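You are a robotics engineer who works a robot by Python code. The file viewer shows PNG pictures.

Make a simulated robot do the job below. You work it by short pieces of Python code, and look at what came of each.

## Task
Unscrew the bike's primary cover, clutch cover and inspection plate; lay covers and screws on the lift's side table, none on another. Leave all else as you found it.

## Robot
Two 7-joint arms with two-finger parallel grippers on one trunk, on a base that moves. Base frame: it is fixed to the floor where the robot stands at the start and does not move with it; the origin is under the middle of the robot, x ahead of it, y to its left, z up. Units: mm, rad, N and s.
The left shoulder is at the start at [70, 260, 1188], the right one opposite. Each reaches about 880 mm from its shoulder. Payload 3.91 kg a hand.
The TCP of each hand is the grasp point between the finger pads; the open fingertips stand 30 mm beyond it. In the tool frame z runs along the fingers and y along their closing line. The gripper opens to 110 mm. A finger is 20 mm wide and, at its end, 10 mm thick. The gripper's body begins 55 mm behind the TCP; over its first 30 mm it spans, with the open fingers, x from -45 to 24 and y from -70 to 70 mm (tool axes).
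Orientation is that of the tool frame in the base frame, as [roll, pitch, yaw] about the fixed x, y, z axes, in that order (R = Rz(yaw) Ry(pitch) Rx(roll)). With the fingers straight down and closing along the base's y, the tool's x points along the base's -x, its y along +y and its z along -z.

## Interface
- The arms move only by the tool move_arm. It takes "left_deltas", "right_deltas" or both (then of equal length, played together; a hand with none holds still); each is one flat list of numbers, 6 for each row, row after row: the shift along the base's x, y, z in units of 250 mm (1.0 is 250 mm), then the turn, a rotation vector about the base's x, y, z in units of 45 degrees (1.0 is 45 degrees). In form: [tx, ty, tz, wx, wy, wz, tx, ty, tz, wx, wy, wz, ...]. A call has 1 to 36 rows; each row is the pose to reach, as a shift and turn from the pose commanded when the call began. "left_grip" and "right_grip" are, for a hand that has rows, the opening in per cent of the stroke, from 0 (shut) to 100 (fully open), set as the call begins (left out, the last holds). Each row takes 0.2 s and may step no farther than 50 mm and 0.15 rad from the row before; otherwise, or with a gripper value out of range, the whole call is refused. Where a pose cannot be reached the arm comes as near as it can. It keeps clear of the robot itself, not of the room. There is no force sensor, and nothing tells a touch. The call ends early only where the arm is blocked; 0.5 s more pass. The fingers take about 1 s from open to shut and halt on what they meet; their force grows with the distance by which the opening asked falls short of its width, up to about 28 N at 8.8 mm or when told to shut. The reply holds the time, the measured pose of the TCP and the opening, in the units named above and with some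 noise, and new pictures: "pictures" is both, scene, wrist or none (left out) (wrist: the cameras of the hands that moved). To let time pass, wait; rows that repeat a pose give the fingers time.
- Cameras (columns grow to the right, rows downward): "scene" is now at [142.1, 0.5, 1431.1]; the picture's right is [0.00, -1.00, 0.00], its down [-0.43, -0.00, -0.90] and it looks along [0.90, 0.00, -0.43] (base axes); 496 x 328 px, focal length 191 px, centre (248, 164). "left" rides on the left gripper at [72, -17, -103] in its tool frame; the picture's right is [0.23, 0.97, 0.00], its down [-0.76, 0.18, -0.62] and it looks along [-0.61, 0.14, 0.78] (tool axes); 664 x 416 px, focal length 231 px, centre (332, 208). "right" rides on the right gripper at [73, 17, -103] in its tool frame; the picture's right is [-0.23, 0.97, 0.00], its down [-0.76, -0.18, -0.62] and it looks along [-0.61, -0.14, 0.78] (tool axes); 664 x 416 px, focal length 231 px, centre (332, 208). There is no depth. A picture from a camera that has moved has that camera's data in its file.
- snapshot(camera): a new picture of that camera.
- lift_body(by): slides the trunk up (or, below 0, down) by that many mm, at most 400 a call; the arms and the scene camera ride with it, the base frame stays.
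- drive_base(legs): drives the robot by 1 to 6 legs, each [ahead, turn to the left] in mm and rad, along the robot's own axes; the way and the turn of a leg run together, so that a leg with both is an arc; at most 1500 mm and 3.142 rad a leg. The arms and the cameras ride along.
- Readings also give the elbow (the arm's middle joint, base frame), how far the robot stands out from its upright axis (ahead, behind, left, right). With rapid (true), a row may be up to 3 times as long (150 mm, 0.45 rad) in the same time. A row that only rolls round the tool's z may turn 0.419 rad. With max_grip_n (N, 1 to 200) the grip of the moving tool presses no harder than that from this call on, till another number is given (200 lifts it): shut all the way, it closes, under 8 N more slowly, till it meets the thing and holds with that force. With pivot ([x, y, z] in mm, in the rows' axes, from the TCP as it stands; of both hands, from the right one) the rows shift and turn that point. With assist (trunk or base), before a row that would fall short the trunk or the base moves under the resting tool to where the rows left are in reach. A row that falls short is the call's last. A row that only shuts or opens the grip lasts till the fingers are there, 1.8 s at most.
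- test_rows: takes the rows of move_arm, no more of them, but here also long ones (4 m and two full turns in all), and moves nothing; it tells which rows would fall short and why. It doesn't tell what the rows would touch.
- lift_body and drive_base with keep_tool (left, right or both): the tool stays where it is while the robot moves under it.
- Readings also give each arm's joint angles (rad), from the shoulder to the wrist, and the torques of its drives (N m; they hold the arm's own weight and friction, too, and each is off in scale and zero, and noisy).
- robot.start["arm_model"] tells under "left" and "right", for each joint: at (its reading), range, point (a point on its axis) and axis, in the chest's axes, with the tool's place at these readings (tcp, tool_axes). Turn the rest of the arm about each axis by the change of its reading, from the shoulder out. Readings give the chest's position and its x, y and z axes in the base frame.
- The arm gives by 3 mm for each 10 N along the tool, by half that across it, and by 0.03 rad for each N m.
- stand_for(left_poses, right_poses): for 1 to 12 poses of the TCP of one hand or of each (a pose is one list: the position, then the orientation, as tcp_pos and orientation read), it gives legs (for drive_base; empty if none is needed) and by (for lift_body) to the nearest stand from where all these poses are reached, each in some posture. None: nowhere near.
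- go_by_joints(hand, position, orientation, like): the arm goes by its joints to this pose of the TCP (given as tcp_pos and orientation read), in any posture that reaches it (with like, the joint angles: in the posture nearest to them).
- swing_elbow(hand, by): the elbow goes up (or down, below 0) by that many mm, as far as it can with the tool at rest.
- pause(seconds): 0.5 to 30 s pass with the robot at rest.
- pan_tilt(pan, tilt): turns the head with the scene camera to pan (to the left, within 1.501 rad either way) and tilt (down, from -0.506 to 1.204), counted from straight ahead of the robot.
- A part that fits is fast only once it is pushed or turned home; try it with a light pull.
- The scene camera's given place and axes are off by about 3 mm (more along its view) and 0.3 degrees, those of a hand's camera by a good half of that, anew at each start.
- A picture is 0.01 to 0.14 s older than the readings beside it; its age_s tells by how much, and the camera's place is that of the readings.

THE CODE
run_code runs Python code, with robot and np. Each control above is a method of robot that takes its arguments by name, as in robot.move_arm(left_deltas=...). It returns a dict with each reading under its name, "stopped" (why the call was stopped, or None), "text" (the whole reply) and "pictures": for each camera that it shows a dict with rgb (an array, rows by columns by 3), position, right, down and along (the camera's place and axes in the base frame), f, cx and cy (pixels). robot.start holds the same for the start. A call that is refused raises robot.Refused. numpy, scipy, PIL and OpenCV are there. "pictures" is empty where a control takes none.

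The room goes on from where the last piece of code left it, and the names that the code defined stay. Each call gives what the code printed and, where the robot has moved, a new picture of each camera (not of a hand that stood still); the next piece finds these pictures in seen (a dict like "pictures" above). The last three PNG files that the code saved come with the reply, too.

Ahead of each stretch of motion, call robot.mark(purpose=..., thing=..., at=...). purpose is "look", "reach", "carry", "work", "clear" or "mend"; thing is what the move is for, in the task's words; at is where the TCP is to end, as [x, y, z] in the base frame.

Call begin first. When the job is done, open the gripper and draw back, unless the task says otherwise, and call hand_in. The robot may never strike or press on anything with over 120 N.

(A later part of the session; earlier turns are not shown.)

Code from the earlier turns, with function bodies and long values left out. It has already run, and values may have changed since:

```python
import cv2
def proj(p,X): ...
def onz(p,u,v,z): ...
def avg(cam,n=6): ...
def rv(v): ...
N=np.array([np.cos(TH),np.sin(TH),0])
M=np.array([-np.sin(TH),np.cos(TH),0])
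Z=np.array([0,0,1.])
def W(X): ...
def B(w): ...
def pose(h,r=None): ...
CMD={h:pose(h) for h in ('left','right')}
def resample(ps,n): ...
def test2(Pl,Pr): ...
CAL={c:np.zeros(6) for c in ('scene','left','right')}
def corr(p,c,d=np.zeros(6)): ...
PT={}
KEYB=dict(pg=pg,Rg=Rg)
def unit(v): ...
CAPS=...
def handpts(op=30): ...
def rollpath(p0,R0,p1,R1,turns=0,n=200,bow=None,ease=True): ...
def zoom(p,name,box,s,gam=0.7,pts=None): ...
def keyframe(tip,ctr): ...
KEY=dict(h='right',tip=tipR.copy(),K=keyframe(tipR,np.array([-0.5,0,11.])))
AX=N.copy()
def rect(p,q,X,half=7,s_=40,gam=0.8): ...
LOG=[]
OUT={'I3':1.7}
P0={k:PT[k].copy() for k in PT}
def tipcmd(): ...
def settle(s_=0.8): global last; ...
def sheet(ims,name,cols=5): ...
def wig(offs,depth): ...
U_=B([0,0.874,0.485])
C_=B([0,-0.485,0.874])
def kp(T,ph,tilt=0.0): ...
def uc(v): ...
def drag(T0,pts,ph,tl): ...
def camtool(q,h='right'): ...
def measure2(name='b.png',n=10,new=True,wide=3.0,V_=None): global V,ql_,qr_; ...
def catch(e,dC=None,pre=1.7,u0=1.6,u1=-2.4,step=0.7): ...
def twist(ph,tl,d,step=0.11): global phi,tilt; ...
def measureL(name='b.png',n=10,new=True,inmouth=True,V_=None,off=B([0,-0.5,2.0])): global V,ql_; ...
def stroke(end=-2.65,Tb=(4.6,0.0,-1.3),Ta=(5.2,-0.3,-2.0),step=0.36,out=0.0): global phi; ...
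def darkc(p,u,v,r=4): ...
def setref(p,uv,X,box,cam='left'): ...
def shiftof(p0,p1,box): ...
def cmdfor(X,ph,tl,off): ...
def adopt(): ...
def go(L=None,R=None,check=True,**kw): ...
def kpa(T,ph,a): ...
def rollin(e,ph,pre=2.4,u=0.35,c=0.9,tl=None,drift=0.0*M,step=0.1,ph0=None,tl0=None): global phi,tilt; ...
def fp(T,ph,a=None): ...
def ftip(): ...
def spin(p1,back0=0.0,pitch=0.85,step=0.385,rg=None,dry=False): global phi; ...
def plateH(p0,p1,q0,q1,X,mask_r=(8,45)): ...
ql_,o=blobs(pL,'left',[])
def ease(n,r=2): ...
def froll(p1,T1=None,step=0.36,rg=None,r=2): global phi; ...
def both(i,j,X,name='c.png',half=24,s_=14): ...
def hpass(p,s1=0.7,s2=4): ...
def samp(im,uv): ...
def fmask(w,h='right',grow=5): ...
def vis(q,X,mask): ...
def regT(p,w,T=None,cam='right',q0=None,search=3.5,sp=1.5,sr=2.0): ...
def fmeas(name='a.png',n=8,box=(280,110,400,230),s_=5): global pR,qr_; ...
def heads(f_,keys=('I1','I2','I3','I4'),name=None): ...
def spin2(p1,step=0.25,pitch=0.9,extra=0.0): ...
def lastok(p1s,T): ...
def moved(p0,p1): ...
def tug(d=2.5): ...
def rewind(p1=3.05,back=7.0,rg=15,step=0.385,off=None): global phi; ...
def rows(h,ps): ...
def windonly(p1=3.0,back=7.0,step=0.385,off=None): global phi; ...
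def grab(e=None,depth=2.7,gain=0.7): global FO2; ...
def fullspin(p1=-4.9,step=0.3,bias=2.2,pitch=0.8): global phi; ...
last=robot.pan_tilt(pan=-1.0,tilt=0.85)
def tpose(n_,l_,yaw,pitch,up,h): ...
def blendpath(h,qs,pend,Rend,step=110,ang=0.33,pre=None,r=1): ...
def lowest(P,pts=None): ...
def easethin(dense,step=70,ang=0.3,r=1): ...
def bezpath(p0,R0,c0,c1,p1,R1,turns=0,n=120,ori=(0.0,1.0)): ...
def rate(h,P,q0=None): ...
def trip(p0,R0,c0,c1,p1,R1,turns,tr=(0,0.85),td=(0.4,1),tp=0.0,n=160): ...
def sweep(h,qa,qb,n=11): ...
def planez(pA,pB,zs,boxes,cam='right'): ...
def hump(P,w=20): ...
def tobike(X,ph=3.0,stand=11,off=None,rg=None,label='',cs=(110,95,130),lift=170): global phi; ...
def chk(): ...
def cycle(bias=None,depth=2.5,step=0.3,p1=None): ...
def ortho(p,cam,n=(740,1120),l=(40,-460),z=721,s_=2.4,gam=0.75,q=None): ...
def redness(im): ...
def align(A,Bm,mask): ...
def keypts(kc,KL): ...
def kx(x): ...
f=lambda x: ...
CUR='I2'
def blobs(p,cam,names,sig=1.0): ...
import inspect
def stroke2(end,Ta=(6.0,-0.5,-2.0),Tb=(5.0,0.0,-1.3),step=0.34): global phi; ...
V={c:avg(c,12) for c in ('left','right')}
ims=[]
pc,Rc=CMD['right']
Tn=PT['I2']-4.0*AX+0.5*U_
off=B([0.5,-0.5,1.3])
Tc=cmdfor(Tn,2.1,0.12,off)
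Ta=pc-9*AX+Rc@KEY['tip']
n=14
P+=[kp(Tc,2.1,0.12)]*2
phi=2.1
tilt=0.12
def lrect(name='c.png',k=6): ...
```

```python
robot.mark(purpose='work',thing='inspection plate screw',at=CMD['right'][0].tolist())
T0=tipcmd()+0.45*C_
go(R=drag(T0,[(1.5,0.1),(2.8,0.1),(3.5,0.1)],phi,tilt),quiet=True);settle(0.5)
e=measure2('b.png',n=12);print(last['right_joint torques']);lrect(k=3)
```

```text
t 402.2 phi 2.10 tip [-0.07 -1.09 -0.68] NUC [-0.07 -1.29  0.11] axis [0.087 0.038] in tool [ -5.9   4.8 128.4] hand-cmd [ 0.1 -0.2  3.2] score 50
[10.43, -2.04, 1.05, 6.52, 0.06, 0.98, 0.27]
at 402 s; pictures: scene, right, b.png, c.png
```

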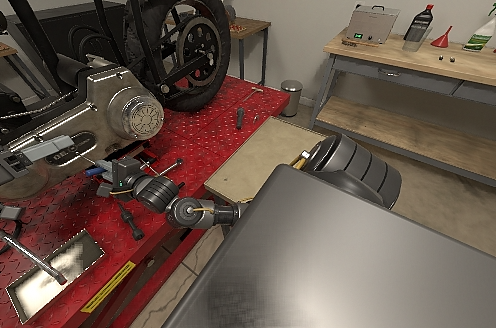

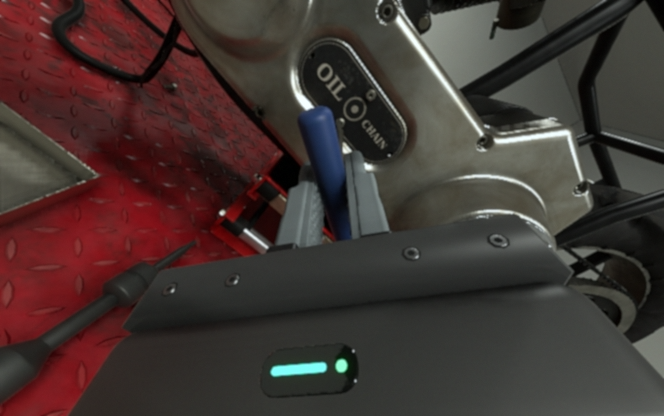

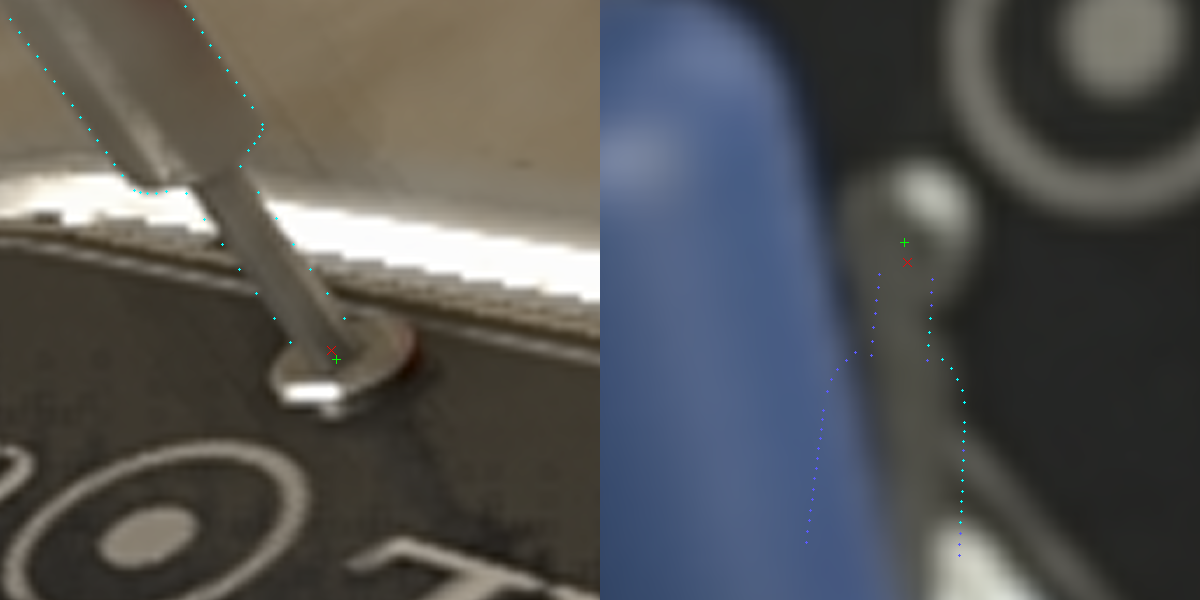

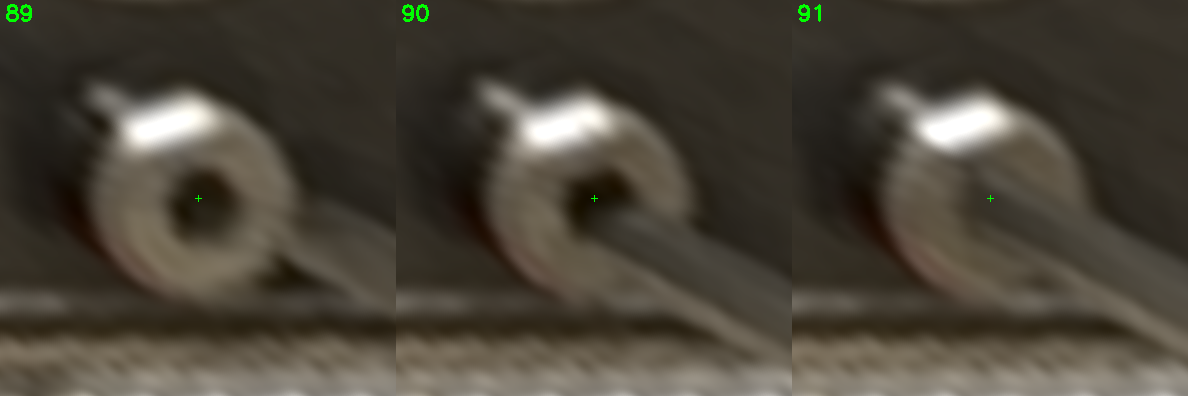

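```python
T0=tipcmd()
go(R=drag(T0,[(0.5,-0.5),(1.0,-1.0)],phi,tilt),quiet=True)
twist(phi-0.55,0.04,1.2*N+0.3*U_,step=0.1)
settle(0.5)
e=measure2('b.png',n=12);print(last['right_joint torques'],uc(tipcmd()-PT[CUR]),W(pose('right')[0]-CMD['right'][0]).round(1));lrect(k=3)
```

```text
t 405.0 phi 1.55 tip [-0.9   0.66 -0.16] NUC [-0.9   0.5  -0.29] axis [0.023 0.008] in tool [ -2.5   5.1 127. ] hand-cmd [-1.2 -0.   2.2] score 57
[11.66, -3.32, 1.17, 5.36, -0.57, 0.89, 0.29] [ 4.29  0.12 -0.95] [-1.2  1.2  1.2]
at 405 s; pictures: scene, right, b.png, c.png
```

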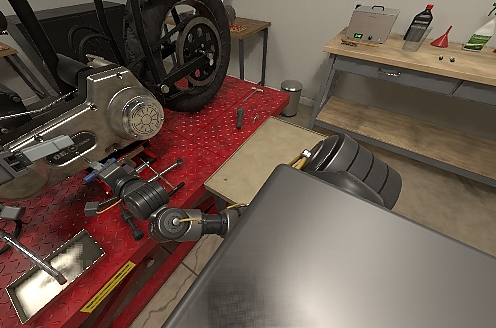

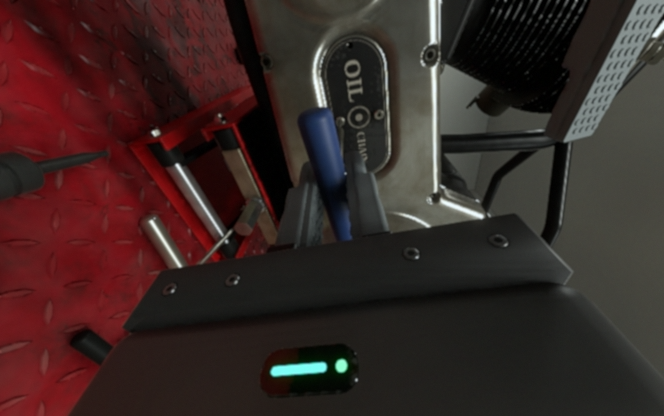

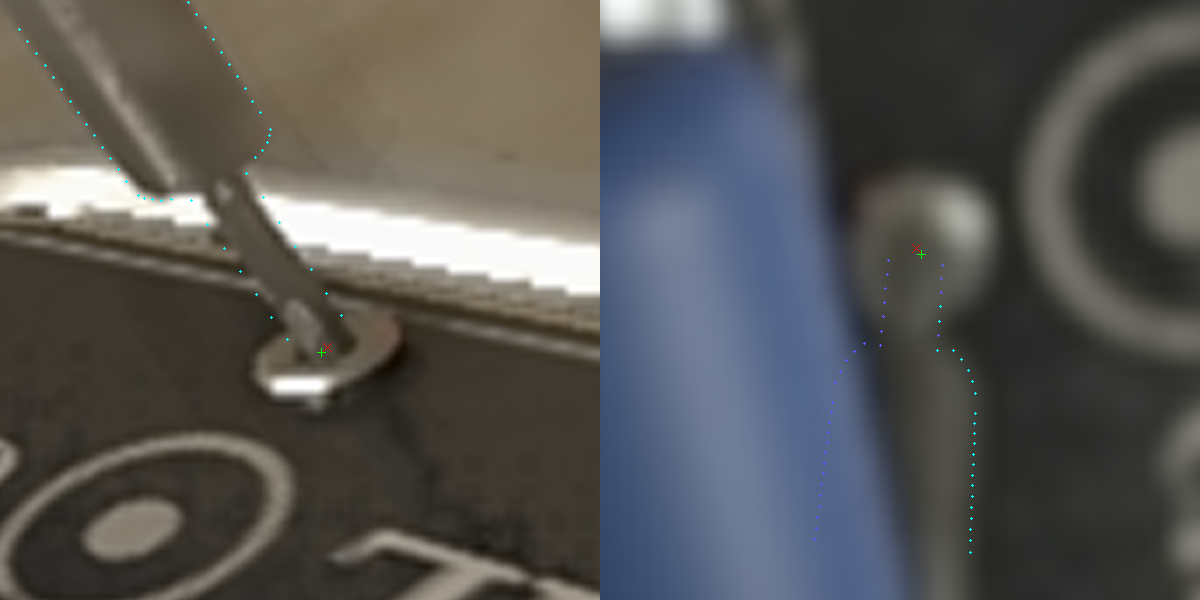

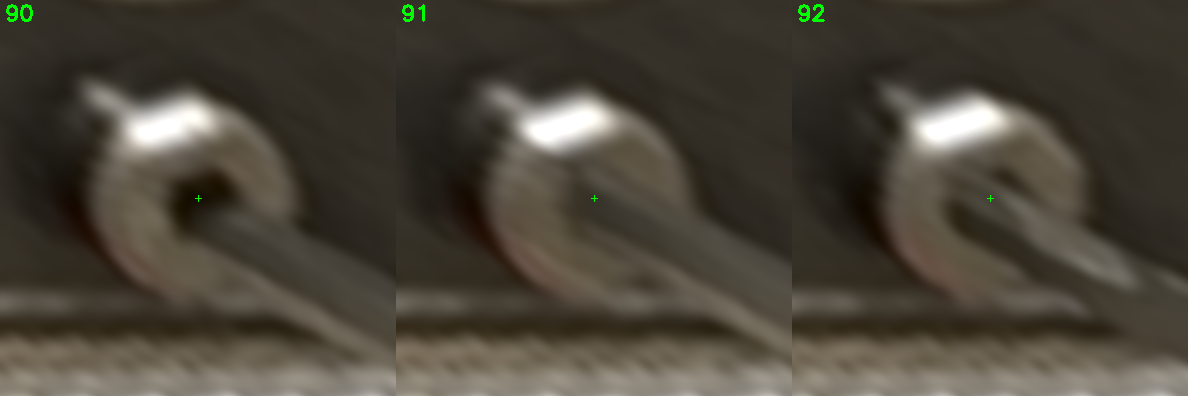

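```python
TD=M.copy()
def kp(T,ph,tilt=0.0):
    a=unit(AX+np.tan(tilt)*TD)     # handle leans toward -TD
    x=unit(-Z+a*(a@Z));Kw=np.stack([x,np.cross(a,x),a],1)@rv(Z*ph);R=Kw@KEY['K'].T
    return T-R@KEY['tip'],R
twist(phi,0.15,-0.8*N-0.6*M)
T0=tipcmd()
go(R=[kp(T0-d*M,phi,tilt) for d in (0.7,1.4,2.1,2.8)],quiet=True);settle(0.5)
e=measure2('b.png',n=12);print(last['right_joint torques'],W(tipcmd()-PT[CUR]).round(2),W(pose('right')[0]-CMD['right'][0]).round(1));lrect(k=3)
```

```text
t 407.7 phi 1.55 tip [-1.   -0.09 -0.38] NUC [-1.   -0.27 -0.12] axis [ 0.163 -0.013] in tool [ -1.5   4.8 127. ] hand-cmd [-0.3  2.1  2.4] score 56
[10.81, -0.85, 2.52, 5.73, 1.04, 0.9, 0.26] [ 3.49 -2.75 -0.92] [0.4 2.  0.6]
at 408 s; pictures: scene, right, b.png, c.png
```

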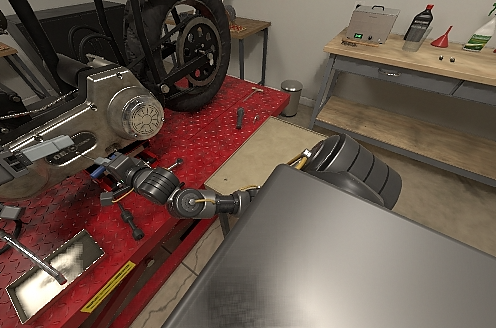

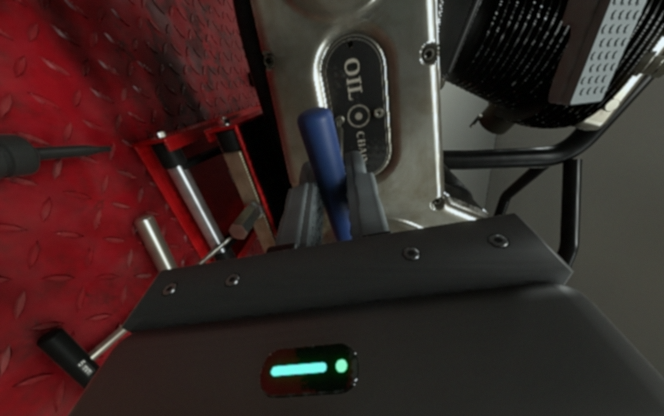

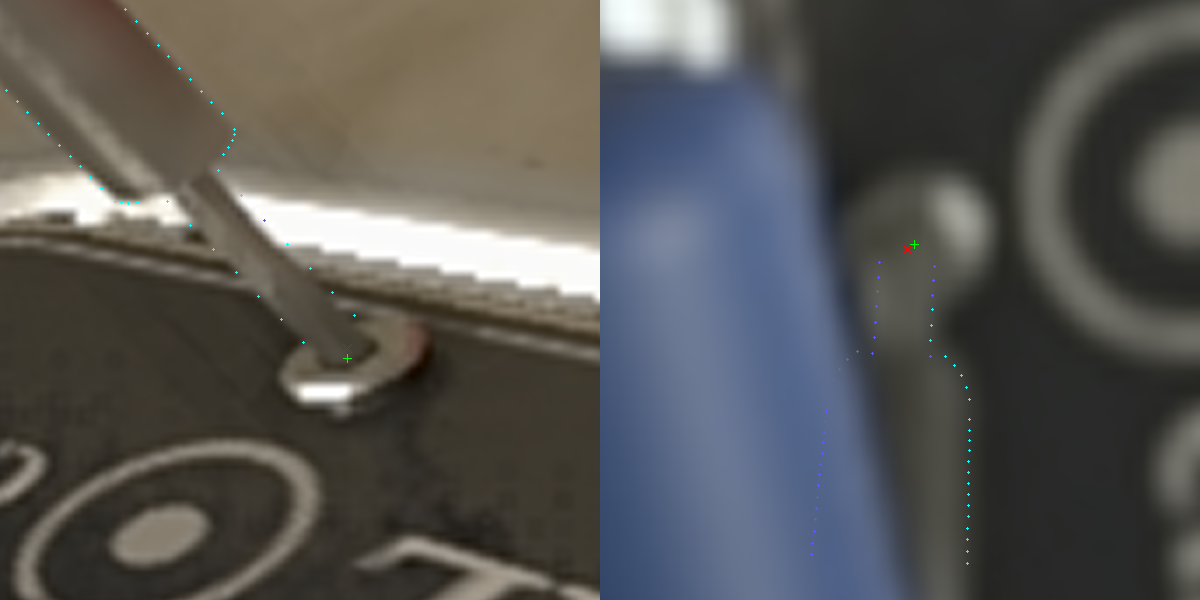

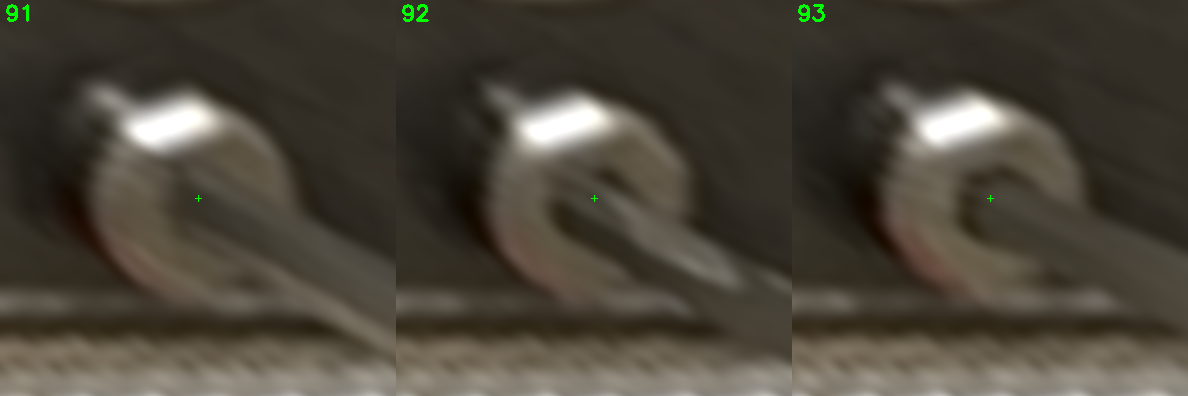

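```python
twist(phi-0.1,0.13,1.3*N,step=0.1)
twist(phi-0.5,0.07,1.0*N,step=0.1)
settle(0.4)
e=measure2('b.png',n=12);print(last['right_joint torques'],W(tipcmd()-PT[CUR]).round(2),W(pose('right')[0]-CMD['right'][0]).round(1));lrect(k=3)
```

```text
Traceback (most recent call last):
  File "code229", line 3, in <module>
    settle(0.4)
    ~~~~~~^^^^^
  File "code99", line 4, in settle
    last=robot.pause(seconds=s_)
Refused: 0.4 is not a number from 0.5 to 30
at 410 s; pictures: scene, right
```

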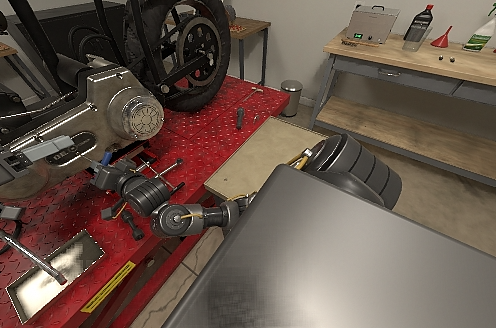

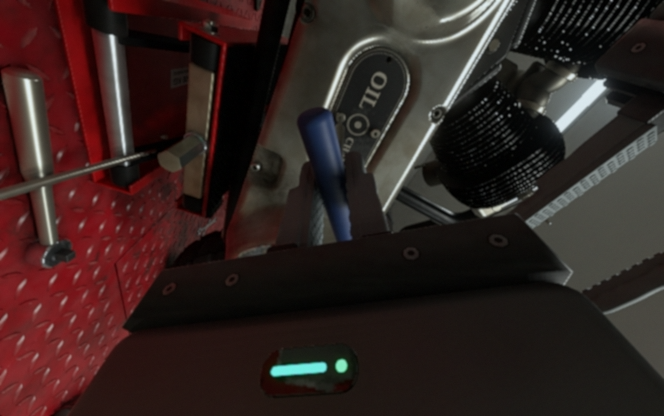

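```python
e=measure2('b.png',n=12);print(last['right_joint torques'],W(tipcmd()-PT[CUR]).round(2),W(pose('right')[0]-CMD['right'][0]).round(1));lrect(k=3)
```

```text
t 410.1 phi 0.95 tip [ 1.19  0.17 -0.09] NUC [1.19 0.1  0.01] axis [ 0.085 -0.009] in tool [  1.    6.8 126.8] hand-cmd [-0.2 -0.   2.8] score 56
[11.06, -2.99, 0.85, 5.39, -0.97, 0.82, 0.29] [ 5.79 -2.75 -0.92] [-0.2  0.7 -0. ]
at 410 s; pictures: b.png, c.png
```

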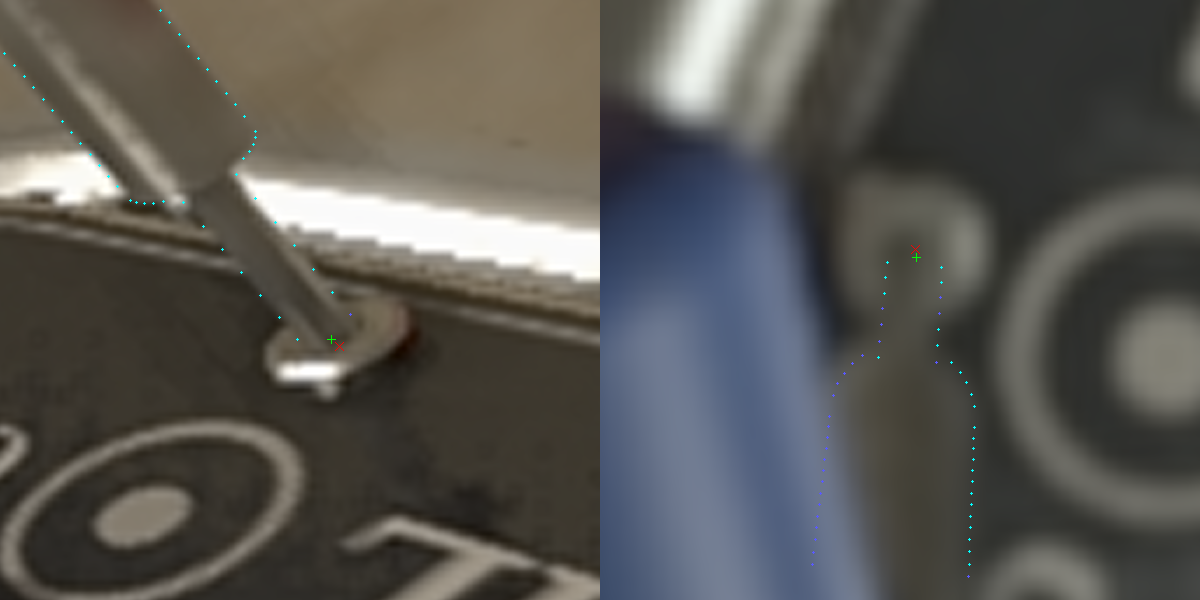

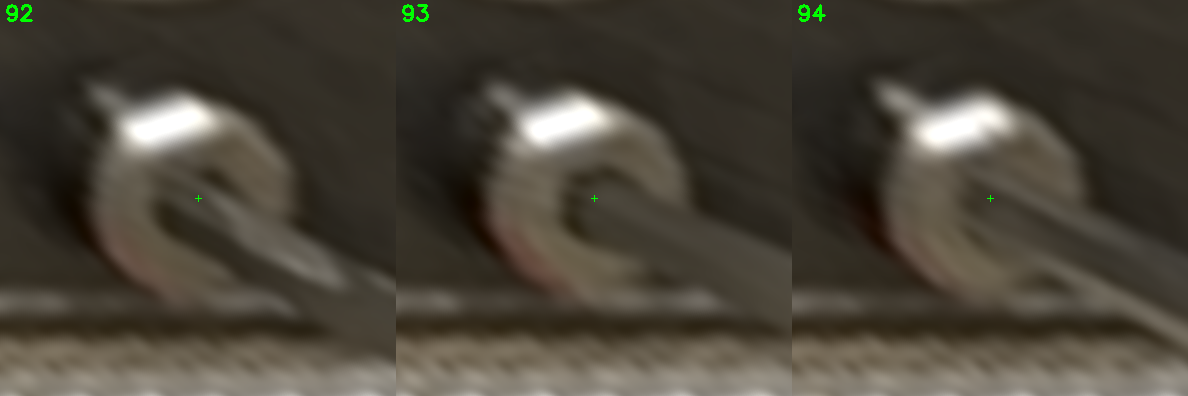

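```python
def stroke3(ends,Ta=(6.6,-0.8,-2.0),Tb=(5.4,0.0,-1.3),step=0.3):
    global phi,tilt
    T0=tipcmd();Ta=PT[CUR]+B(Ta);Tb=PT[CUR]+B(Tb);p0=phi
    for end in ends:
        P=[];n=int(np.ceil((p0-end)/step))+3
        for t in ease(n,3):
            ph=p0+(end-p0)*t;u=min(1,(p0-ph)/0.8)
            T=T0+(Ta-T0)*u+(Tb-Ta)*np.clip((p0-0.8-ph)/(p0-0.8-end),0,1)
            P.append(kp(T,ph,tilt*(1-u)))
        if 'every row' in robot.test_rows(right_deltas=rows('right',P))['text']: break
    else: raise RuntimeError('reach')
    go(R=P,rapid=True,quiet=True);phi=end;tilt=0.0;settle(0.5)
stroke3((-4.2,-3.8,-3.4,-3.1,-2.9,-2.7,-2.5))
e=measure2('b.png',n=12);print(last['right_joint torques'],W(tipcmd()-PT[CUR]).round(2),W(pose('right')[0]-CMD['right'][0]).round(1));lrect(k=3)
```

```text
t 414.4 phi -3.10 tip [2.96 0.81 0.32] NUC [2.96 0.87 0.06] axis [ 0.011 -0.009] in tool [ -2.2   5.1 128.7] hand-cmd [-0.1 -0.7  1. ] score 51
[15.2, -0.57, 5.37, 2.98, 0.58, 1.21, 0.23] [ 5.4  0.  -1.3] [-0.2  1.2 -0.8]
at 414 s; pictures: scene, right, b.png, c.png
```

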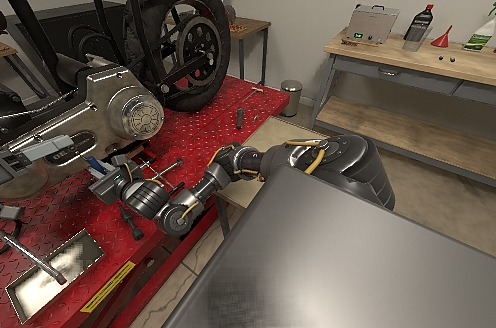

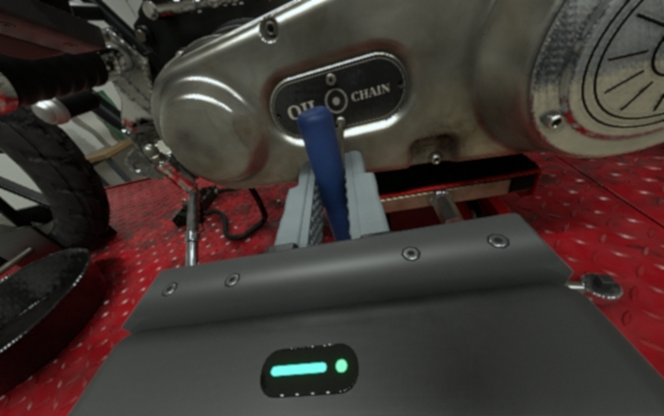

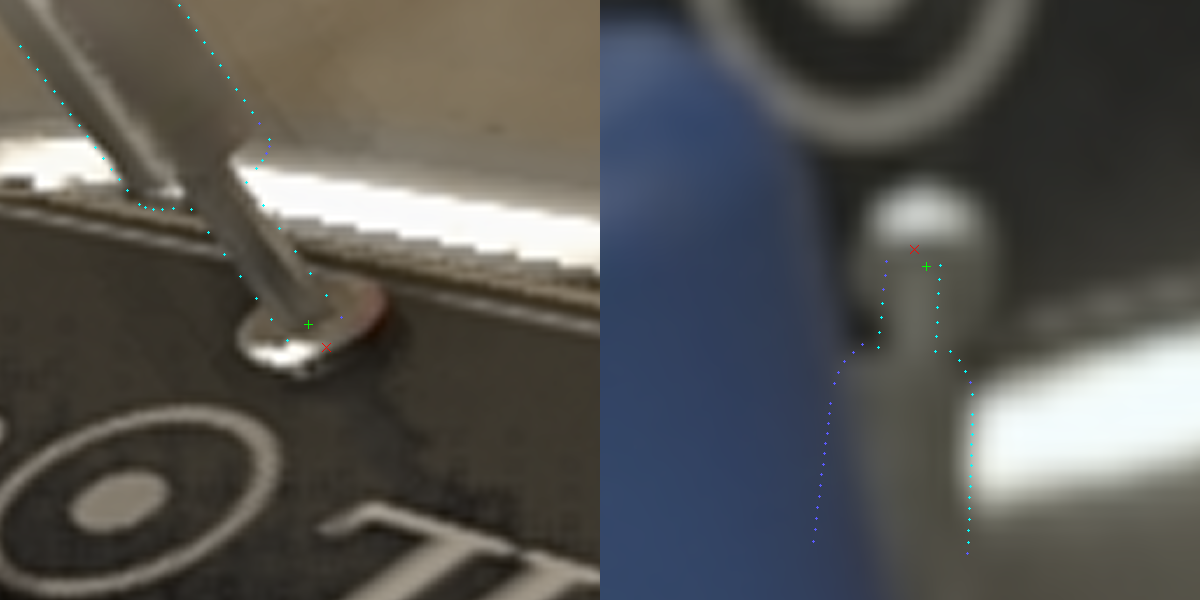

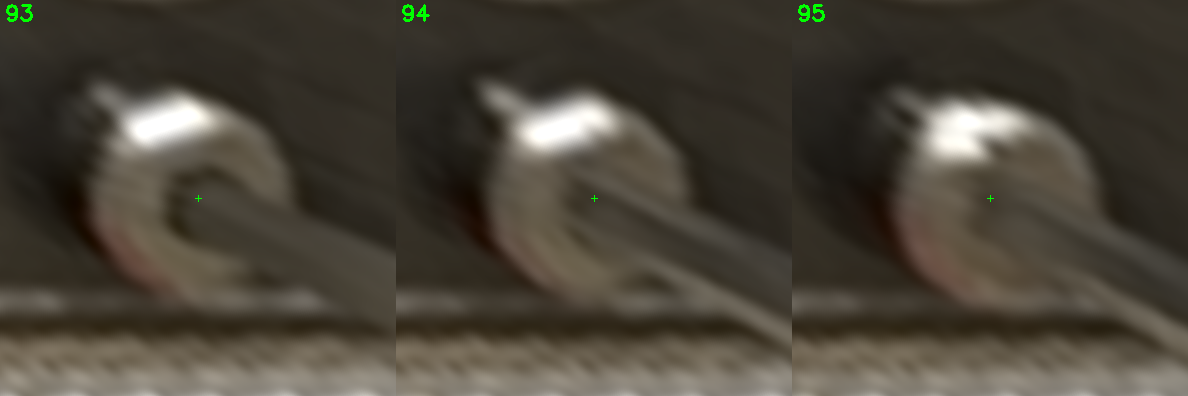

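```python
print(last['right_joint angles'])
for end in (-4.6,-4.2,-3.8,-3.4):
    n=int(np.ceil((phi-end)/0.2));P=[kp(tipcmd(),phi+(end-phi)*(i+1)/n) for i in range(n)]
    print(end,robot.test_rows(right_deltas=rows('right',P))['text'][:150])
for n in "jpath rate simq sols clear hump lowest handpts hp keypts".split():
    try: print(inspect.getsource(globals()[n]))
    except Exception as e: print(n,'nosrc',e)
print(CAPS)
```

```text
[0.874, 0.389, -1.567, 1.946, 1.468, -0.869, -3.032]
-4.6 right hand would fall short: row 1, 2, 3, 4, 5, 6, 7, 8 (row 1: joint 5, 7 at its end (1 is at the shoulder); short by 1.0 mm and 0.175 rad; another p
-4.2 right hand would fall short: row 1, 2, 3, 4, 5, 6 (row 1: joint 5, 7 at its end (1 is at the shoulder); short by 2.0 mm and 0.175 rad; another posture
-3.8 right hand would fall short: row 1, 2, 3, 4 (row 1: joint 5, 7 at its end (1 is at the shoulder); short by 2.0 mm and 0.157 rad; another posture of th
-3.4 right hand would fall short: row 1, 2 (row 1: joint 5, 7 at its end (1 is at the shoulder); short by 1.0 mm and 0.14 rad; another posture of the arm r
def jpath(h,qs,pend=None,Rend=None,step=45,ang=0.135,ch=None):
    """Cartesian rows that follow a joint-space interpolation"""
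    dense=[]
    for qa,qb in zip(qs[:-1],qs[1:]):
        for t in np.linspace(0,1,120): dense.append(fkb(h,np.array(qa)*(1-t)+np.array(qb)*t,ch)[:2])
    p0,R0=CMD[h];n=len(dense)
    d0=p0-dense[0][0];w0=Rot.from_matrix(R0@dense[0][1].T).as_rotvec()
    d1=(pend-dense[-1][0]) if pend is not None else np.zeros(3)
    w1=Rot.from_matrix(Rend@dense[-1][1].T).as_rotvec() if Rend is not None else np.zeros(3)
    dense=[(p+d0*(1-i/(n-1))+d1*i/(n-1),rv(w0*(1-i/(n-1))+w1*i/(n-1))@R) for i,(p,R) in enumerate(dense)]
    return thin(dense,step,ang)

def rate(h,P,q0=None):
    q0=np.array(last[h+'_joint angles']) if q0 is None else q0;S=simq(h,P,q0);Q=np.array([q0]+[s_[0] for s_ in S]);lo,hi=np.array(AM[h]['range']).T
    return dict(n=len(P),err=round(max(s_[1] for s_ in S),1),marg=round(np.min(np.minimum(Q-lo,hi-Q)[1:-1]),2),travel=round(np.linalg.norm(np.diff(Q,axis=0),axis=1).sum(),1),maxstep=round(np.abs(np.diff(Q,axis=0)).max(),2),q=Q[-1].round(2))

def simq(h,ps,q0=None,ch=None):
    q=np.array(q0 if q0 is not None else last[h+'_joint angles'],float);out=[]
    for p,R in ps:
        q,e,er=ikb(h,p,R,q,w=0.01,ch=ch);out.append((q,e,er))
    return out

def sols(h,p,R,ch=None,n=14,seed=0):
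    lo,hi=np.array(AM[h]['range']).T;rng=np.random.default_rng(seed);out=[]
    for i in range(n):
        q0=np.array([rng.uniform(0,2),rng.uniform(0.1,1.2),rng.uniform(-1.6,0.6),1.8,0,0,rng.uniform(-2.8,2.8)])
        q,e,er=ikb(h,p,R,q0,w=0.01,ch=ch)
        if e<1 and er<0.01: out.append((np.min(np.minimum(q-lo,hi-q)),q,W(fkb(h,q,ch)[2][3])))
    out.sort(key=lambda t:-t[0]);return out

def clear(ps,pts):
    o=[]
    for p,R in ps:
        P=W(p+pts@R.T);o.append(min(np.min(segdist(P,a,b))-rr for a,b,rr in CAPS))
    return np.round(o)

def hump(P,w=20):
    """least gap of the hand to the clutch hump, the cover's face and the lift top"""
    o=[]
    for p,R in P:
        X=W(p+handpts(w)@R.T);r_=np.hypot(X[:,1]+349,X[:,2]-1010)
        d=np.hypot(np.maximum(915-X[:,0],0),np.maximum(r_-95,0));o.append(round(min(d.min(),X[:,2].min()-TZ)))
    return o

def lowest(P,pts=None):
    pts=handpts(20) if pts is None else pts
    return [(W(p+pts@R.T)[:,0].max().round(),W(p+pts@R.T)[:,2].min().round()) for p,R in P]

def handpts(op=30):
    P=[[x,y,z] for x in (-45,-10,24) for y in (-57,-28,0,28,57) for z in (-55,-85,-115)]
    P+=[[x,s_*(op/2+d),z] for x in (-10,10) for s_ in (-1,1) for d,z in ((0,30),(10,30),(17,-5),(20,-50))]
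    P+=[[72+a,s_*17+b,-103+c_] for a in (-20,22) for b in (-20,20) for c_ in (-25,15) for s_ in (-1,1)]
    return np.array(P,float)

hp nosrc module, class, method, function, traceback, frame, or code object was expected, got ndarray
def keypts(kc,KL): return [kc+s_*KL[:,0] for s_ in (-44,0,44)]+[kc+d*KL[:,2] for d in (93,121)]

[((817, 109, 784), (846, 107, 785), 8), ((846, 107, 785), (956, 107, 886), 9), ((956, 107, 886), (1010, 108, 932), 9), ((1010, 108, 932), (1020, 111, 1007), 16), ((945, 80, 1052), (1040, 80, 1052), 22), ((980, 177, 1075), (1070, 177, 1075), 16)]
at 414 s; pictures: scene
```

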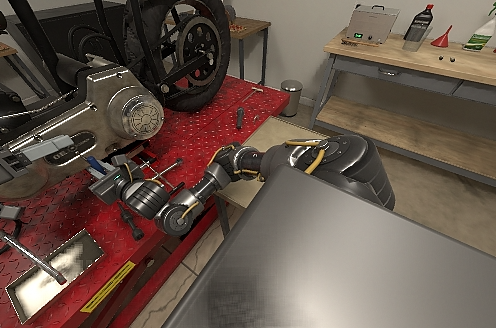

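```python
import linecache
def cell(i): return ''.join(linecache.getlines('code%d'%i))
idx=[i for i in range(1,240) if 'hand_left' in cell(i) or 'kc2' in cell(i)]
print(idx)
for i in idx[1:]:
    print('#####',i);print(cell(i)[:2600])
```

```text
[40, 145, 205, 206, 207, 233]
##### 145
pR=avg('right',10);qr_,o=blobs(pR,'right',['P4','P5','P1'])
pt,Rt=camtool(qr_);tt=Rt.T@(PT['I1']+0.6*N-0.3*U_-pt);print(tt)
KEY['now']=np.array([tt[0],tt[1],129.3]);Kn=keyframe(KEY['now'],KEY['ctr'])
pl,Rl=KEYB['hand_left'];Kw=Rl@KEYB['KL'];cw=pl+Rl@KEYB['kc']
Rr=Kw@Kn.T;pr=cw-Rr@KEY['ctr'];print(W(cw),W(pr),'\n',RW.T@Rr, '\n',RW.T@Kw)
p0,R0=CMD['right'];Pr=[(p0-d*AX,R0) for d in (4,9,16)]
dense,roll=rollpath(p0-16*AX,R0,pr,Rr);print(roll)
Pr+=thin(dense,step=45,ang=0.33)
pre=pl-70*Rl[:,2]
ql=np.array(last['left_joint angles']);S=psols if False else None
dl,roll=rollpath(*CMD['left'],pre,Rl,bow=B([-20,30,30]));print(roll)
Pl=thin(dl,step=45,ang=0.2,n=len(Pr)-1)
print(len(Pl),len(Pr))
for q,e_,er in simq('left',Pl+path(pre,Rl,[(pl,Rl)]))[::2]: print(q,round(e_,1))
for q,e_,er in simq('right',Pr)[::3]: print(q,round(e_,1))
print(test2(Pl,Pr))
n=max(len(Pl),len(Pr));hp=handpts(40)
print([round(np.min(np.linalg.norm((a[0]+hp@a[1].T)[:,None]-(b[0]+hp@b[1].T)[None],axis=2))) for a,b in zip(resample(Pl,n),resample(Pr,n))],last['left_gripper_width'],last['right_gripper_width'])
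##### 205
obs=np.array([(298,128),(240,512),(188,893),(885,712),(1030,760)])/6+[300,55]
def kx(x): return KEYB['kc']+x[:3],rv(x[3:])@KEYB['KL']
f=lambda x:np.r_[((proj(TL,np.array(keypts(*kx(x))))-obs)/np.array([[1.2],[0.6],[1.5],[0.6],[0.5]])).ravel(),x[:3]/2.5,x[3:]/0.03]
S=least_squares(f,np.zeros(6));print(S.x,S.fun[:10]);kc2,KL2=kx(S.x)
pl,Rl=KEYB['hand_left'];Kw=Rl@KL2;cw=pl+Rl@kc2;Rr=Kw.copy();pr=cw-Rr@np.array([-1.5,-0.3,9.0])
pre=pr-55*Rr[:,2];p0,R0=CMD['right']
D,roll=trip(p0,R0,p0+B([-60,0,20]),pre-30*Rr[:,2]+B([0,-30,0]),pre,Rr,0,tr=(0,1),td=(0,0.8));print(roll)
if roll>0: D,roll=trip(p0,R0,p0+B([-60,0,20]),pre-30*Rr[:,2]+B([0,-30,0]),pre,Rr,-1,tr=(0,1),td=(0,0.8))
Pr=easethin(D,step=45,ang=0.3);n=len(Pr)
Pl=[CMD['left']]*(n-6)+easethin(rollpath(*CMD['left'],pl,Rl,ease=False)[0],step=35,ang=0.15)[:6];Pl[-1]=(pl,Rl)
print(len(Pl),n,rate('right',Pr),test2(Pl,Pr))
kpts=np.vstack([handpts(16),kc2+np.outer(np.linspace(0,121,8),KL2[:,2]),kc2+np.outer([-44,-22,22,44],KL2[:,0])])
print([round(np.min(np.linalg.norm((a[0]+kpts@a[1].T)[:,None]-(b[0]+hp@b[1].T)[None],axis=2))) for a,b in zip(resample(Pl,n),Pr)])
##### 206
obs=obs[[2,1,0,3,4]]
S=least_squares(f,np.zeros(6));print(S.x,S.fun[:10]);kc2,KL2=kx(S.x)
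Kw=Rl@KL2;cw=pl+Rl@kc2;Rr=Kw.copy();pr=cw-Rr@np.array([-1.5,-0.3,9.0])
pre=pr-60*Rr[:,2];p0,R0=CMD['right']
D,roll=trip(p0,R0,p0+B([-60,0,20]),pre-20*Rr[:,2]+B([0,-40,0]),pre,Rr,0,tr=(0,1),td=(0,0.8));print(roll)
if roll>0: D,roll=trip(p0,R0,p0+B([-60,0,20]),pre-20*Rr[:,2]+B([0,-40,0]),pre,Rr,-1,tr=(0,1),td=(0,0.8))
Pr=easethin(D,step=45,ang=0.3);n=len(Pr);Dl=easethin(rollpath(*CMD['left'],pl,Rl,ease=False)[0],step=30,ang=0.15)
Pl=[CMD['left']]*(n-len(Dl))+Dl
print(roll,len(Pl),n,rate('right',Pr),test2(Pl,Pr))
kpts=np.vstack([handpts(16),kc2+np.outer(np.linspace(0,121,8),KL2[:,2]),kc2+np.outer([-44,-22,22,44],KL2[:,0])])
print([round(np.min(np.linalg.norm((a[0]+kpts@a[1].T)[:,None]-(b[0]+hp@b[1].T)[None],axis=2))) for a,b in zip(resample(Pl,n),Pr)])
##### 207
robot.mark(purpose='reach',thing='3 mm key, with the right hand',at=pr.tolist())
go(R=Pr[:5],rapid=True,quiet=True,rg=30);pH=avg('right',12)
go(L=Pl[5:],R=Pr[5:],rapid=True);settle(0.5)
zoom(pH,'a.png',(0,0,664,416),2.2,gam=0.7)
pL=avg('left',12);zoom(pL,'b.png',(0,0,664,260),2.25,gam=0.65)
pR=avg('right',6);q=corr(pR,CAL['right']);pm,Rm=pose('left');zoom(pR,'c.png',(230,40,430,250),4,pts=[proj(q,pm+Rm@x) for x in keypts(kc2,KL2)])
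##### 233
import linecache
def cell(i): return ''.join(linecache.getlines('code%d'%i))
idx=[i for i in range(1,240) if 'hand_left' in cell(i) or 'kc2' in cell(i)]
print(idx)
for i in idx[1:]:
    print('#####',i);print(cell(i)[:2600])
at 414 s; pictures: none, as the robot has not moved
```

```python
OUT['I2']=0.55;PT['I2']=P0['I2']-0.65*N
KEY['now']=np.array([-2.4,5.6,128.6]);Kn=keyframe(KEY['now'],KEY['ctr'])
pl,Rl=KEYB['hand_left'];Kw=Rl@KEYB['KL'];cw=pl+Rl@KEYB['kc']
Rr=Kw@Kn.T;pr=cw-Rr@KEY['ctr'];print(W(cw),W(pr))
p0,R0=CMD['right'];Pr=[(p0-d*AX,R0) for d in (4,9,16)]
dense,roll=rollpath(p0-16*AX,R0,pr,Rr,ease=False);print(roll)
Pr+=easethin(dense,step=45,ang=0.3)
pre=pl-70*Rl[:,2]
dl,roll=rollpath(*CMD['left'],pre,Rl,bow=B([-20,30,30]),ease=False);print(roll)
Pl=easethin(dl,step=40,ang=0.2)
print(len(Pl),len(Pr),rate('left',Pl),rate('right',Pr))
print(test2(Pl,Pr))
n=max(len(Pl),len(Pr));hp=handpts(40)
kr=np.vstack([hp,KEY['ctr']+np.outer(np.linspace(0,121,8),Kn[:,2]),KEY['ctr']+np.outer([-44,-22,22,44],[1,0,0])])
print([round(np.min(np.linalg.norm((a[0]+hp@a[1].T)[:,None]-(b[0]+kr@b[1].T)[None],axis=2))) for a,b in zip(resample(Pl,n),resample(Pr,n))])
```

```text
[763.48  -42.354 933.049] [754.621 -43.734 931.178]
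2.8900810510989645
0.2243288622144187
8 14 {'n': 8, 'err': np.float64(0.0), 'marg': np.float64(0.31), 'travel': np.float64(1.3), 'maxstep': np.float64(0.16), 'q': array([ 1.28,  0.77, -1.36,  2.22, -0.63, -0.33,  1.6 ])} {'n': 14, 'err': np.float64(4.3), 'marg': np.float64(0.0), 'travel': np.float64(2.9), 'maxstep': np.float64(0.29), 'q': array([ 0.48,  0.2 , -1.43,  1.98,  1.32, -0.53, -0.33])}
right hand would fall short: row 1, 2, 3 (row 1: joint 5, 7 at its end (1 is at the shoulder); short by 4.0 mm and 0.0 rad; another posture of the arm reaches the last pose; with assist the robot looks for a place from which the rows are in reach)
[49, 40, 50, 78, 82, 70, 51, 55, 59, 57, 48, 38, 30, 26]
at 414 s; pictures: scene
```

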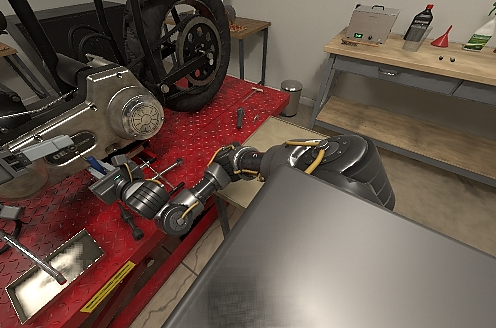

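```python
T0=tipcmd()
Pr=[kp(T0-d*AX,phi+a) for d,a in ((3,0.04),(7,0.1),(12,0.2),(18,0.35))]
dense,roll=rollpath(*Pr[-1],pr,Rr,ease=False);print(roll)
Pr+=easethin(dense,step=45,ang=0.3)
dl,roll=rollpath(*CMD['left'],pre,Rl,bow=B([-5,45,40]),ease=False)
Pl=easethin(dl,step=40,ang=0.2)
txt=test2(Pl,Pr);print(txt)
n=max(len(Pl),len(Pr))
g=[round(np.min(np.linalg.norm((a[0]+hp@a[1].T)[:,None]-(b[0]+kr@b[1].T)[None],axis=2))) for a,b in zip(resample(Pl,n),resample(Pr,n))];print(g)
if 'would fall' not in txt and min(g[:8])>42:
    robot.mark(purpose='carry',thing='3 mm key, to the left hand',at=pr.tolist())
    go(L=Pl,R=Pr,lg=32,rapid=True);settle(0.5)
    pL=avg('left',6);q=corr(pL,CAL['left'])
    pm,Rm=pose('right');ends=[pm+Rm@(KEY['ctr']+s_*Kn[:,0]) for s_ in (-44,0,44)]+[pm+Rm@KEY['now']]
    zoom(pL,'a.png',(130,0,560,330),3,pts=[proj(q,x) for x in ends])
    pS=avg('right',10);zoom(pS,'b.png',(250,40,450,200),6)
```

```text
2.5422867011147146
every row is in reach
[51, 56, 84, 98, 105, 81, 60, 62, 64, 60, 49, 38, 29, 26]
t=417.6 stopped=None
 left W=[ 725.9   42.3 1005.8] err=[2.8 0.2 1.7] rot=[-0.006  0.002 -0.002] grip=35.3 q=[ 1.28  0.77 -1.36  2.22 -0.62 -0.32  1.59]
 right W=[754.8 -41.3 930.1] err=[ 0.2  2.4 -1.1] rot=[-0.015 -0.009 -0.003] grip=16.3 q=[ 0.29  0.14 -1.16  1.99  1.05 -0.45 -0.4 ]
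at 418 s; pictures: scene, right, left, a.png, b.png
```

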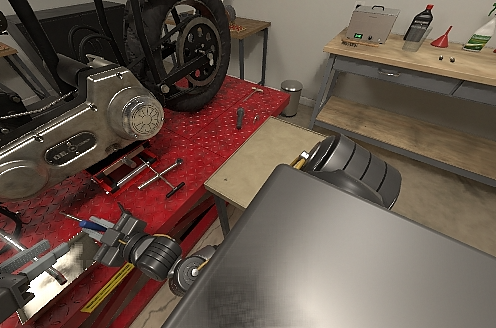

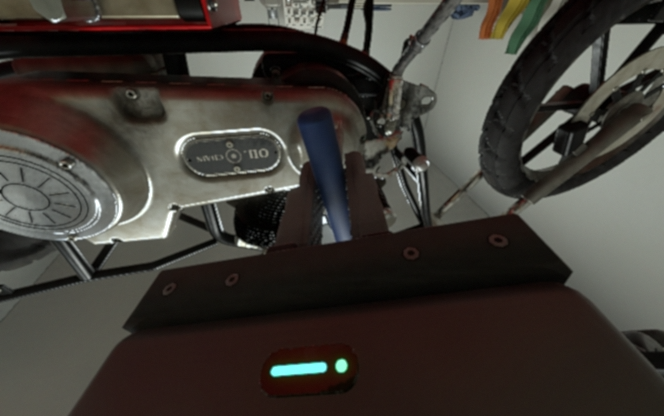

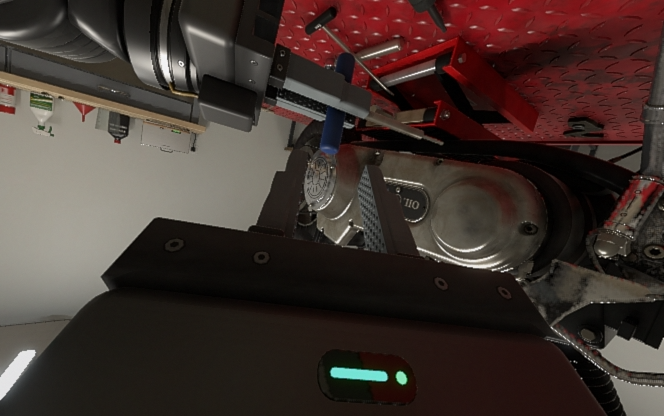

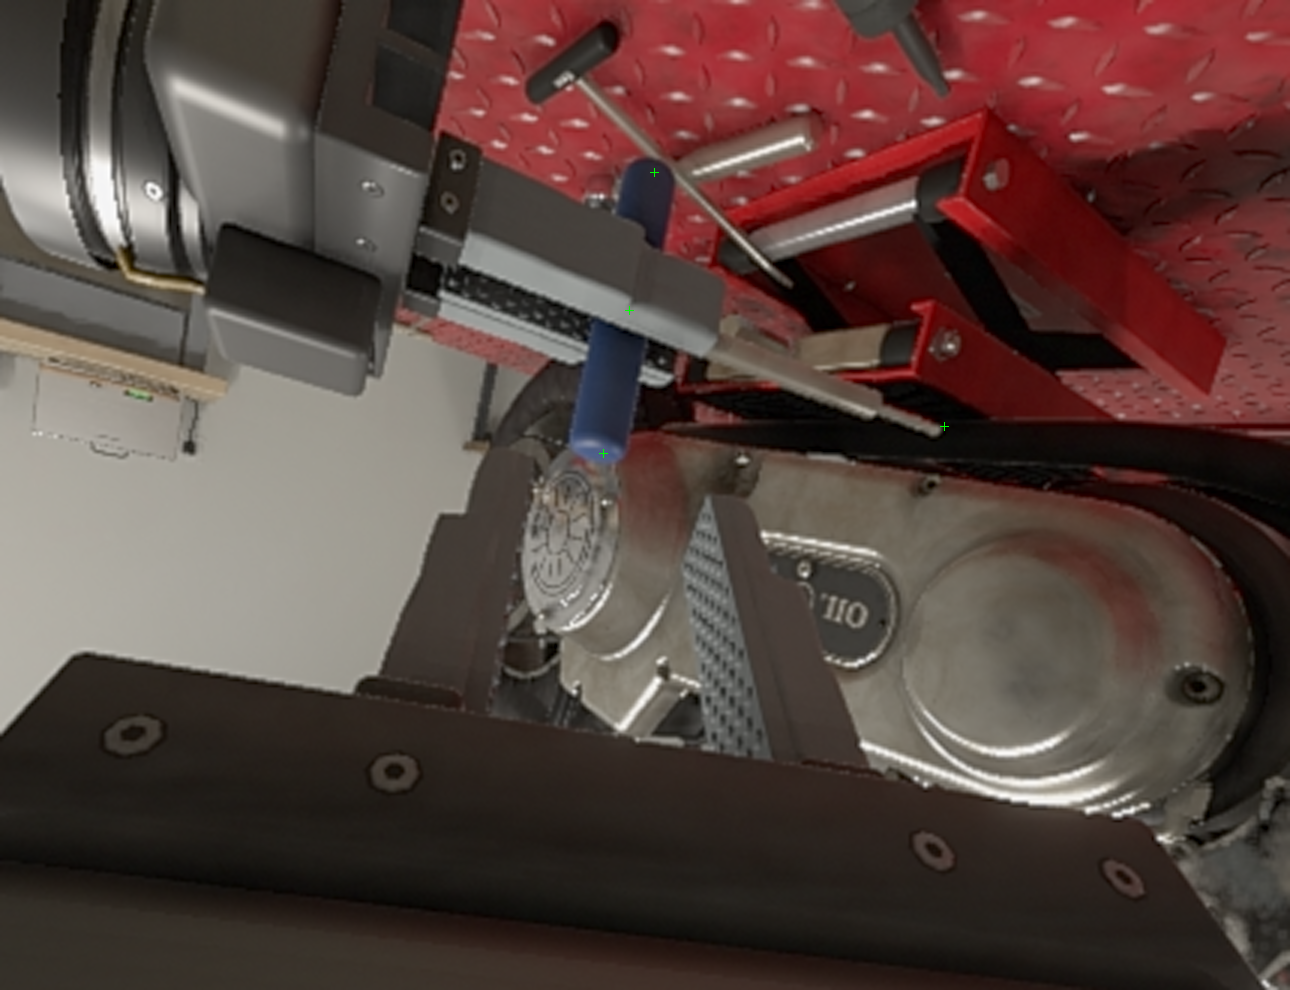

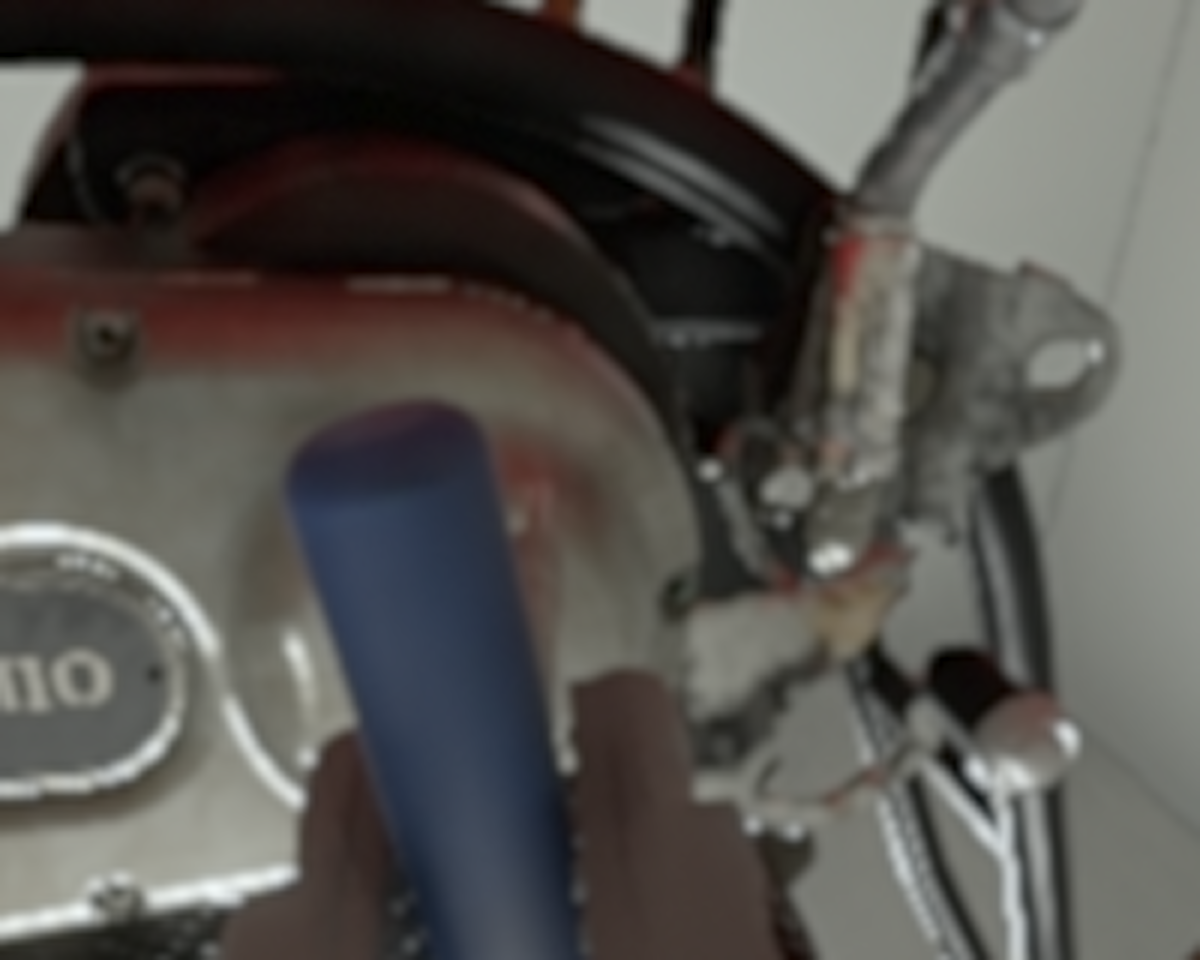

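```python
pL=avg('left',30);zoom(pL,'a.png',(360,30,540,160),8,gam=0.55)
q=corr(pL,CAL['left']);pJ1=pL
for z in (725,735,745): print(z,W(onz(q,413,96,z)).round(0))
zoom(pL,'b.png',(270,0,664,160),4,gam=0.6)
```

```text
725 [1175. -356.  725.]
735 [1156. -338.  735.]
745 [1136. -319.  745.]
at 418 s; pictures: a.png, b.png
```

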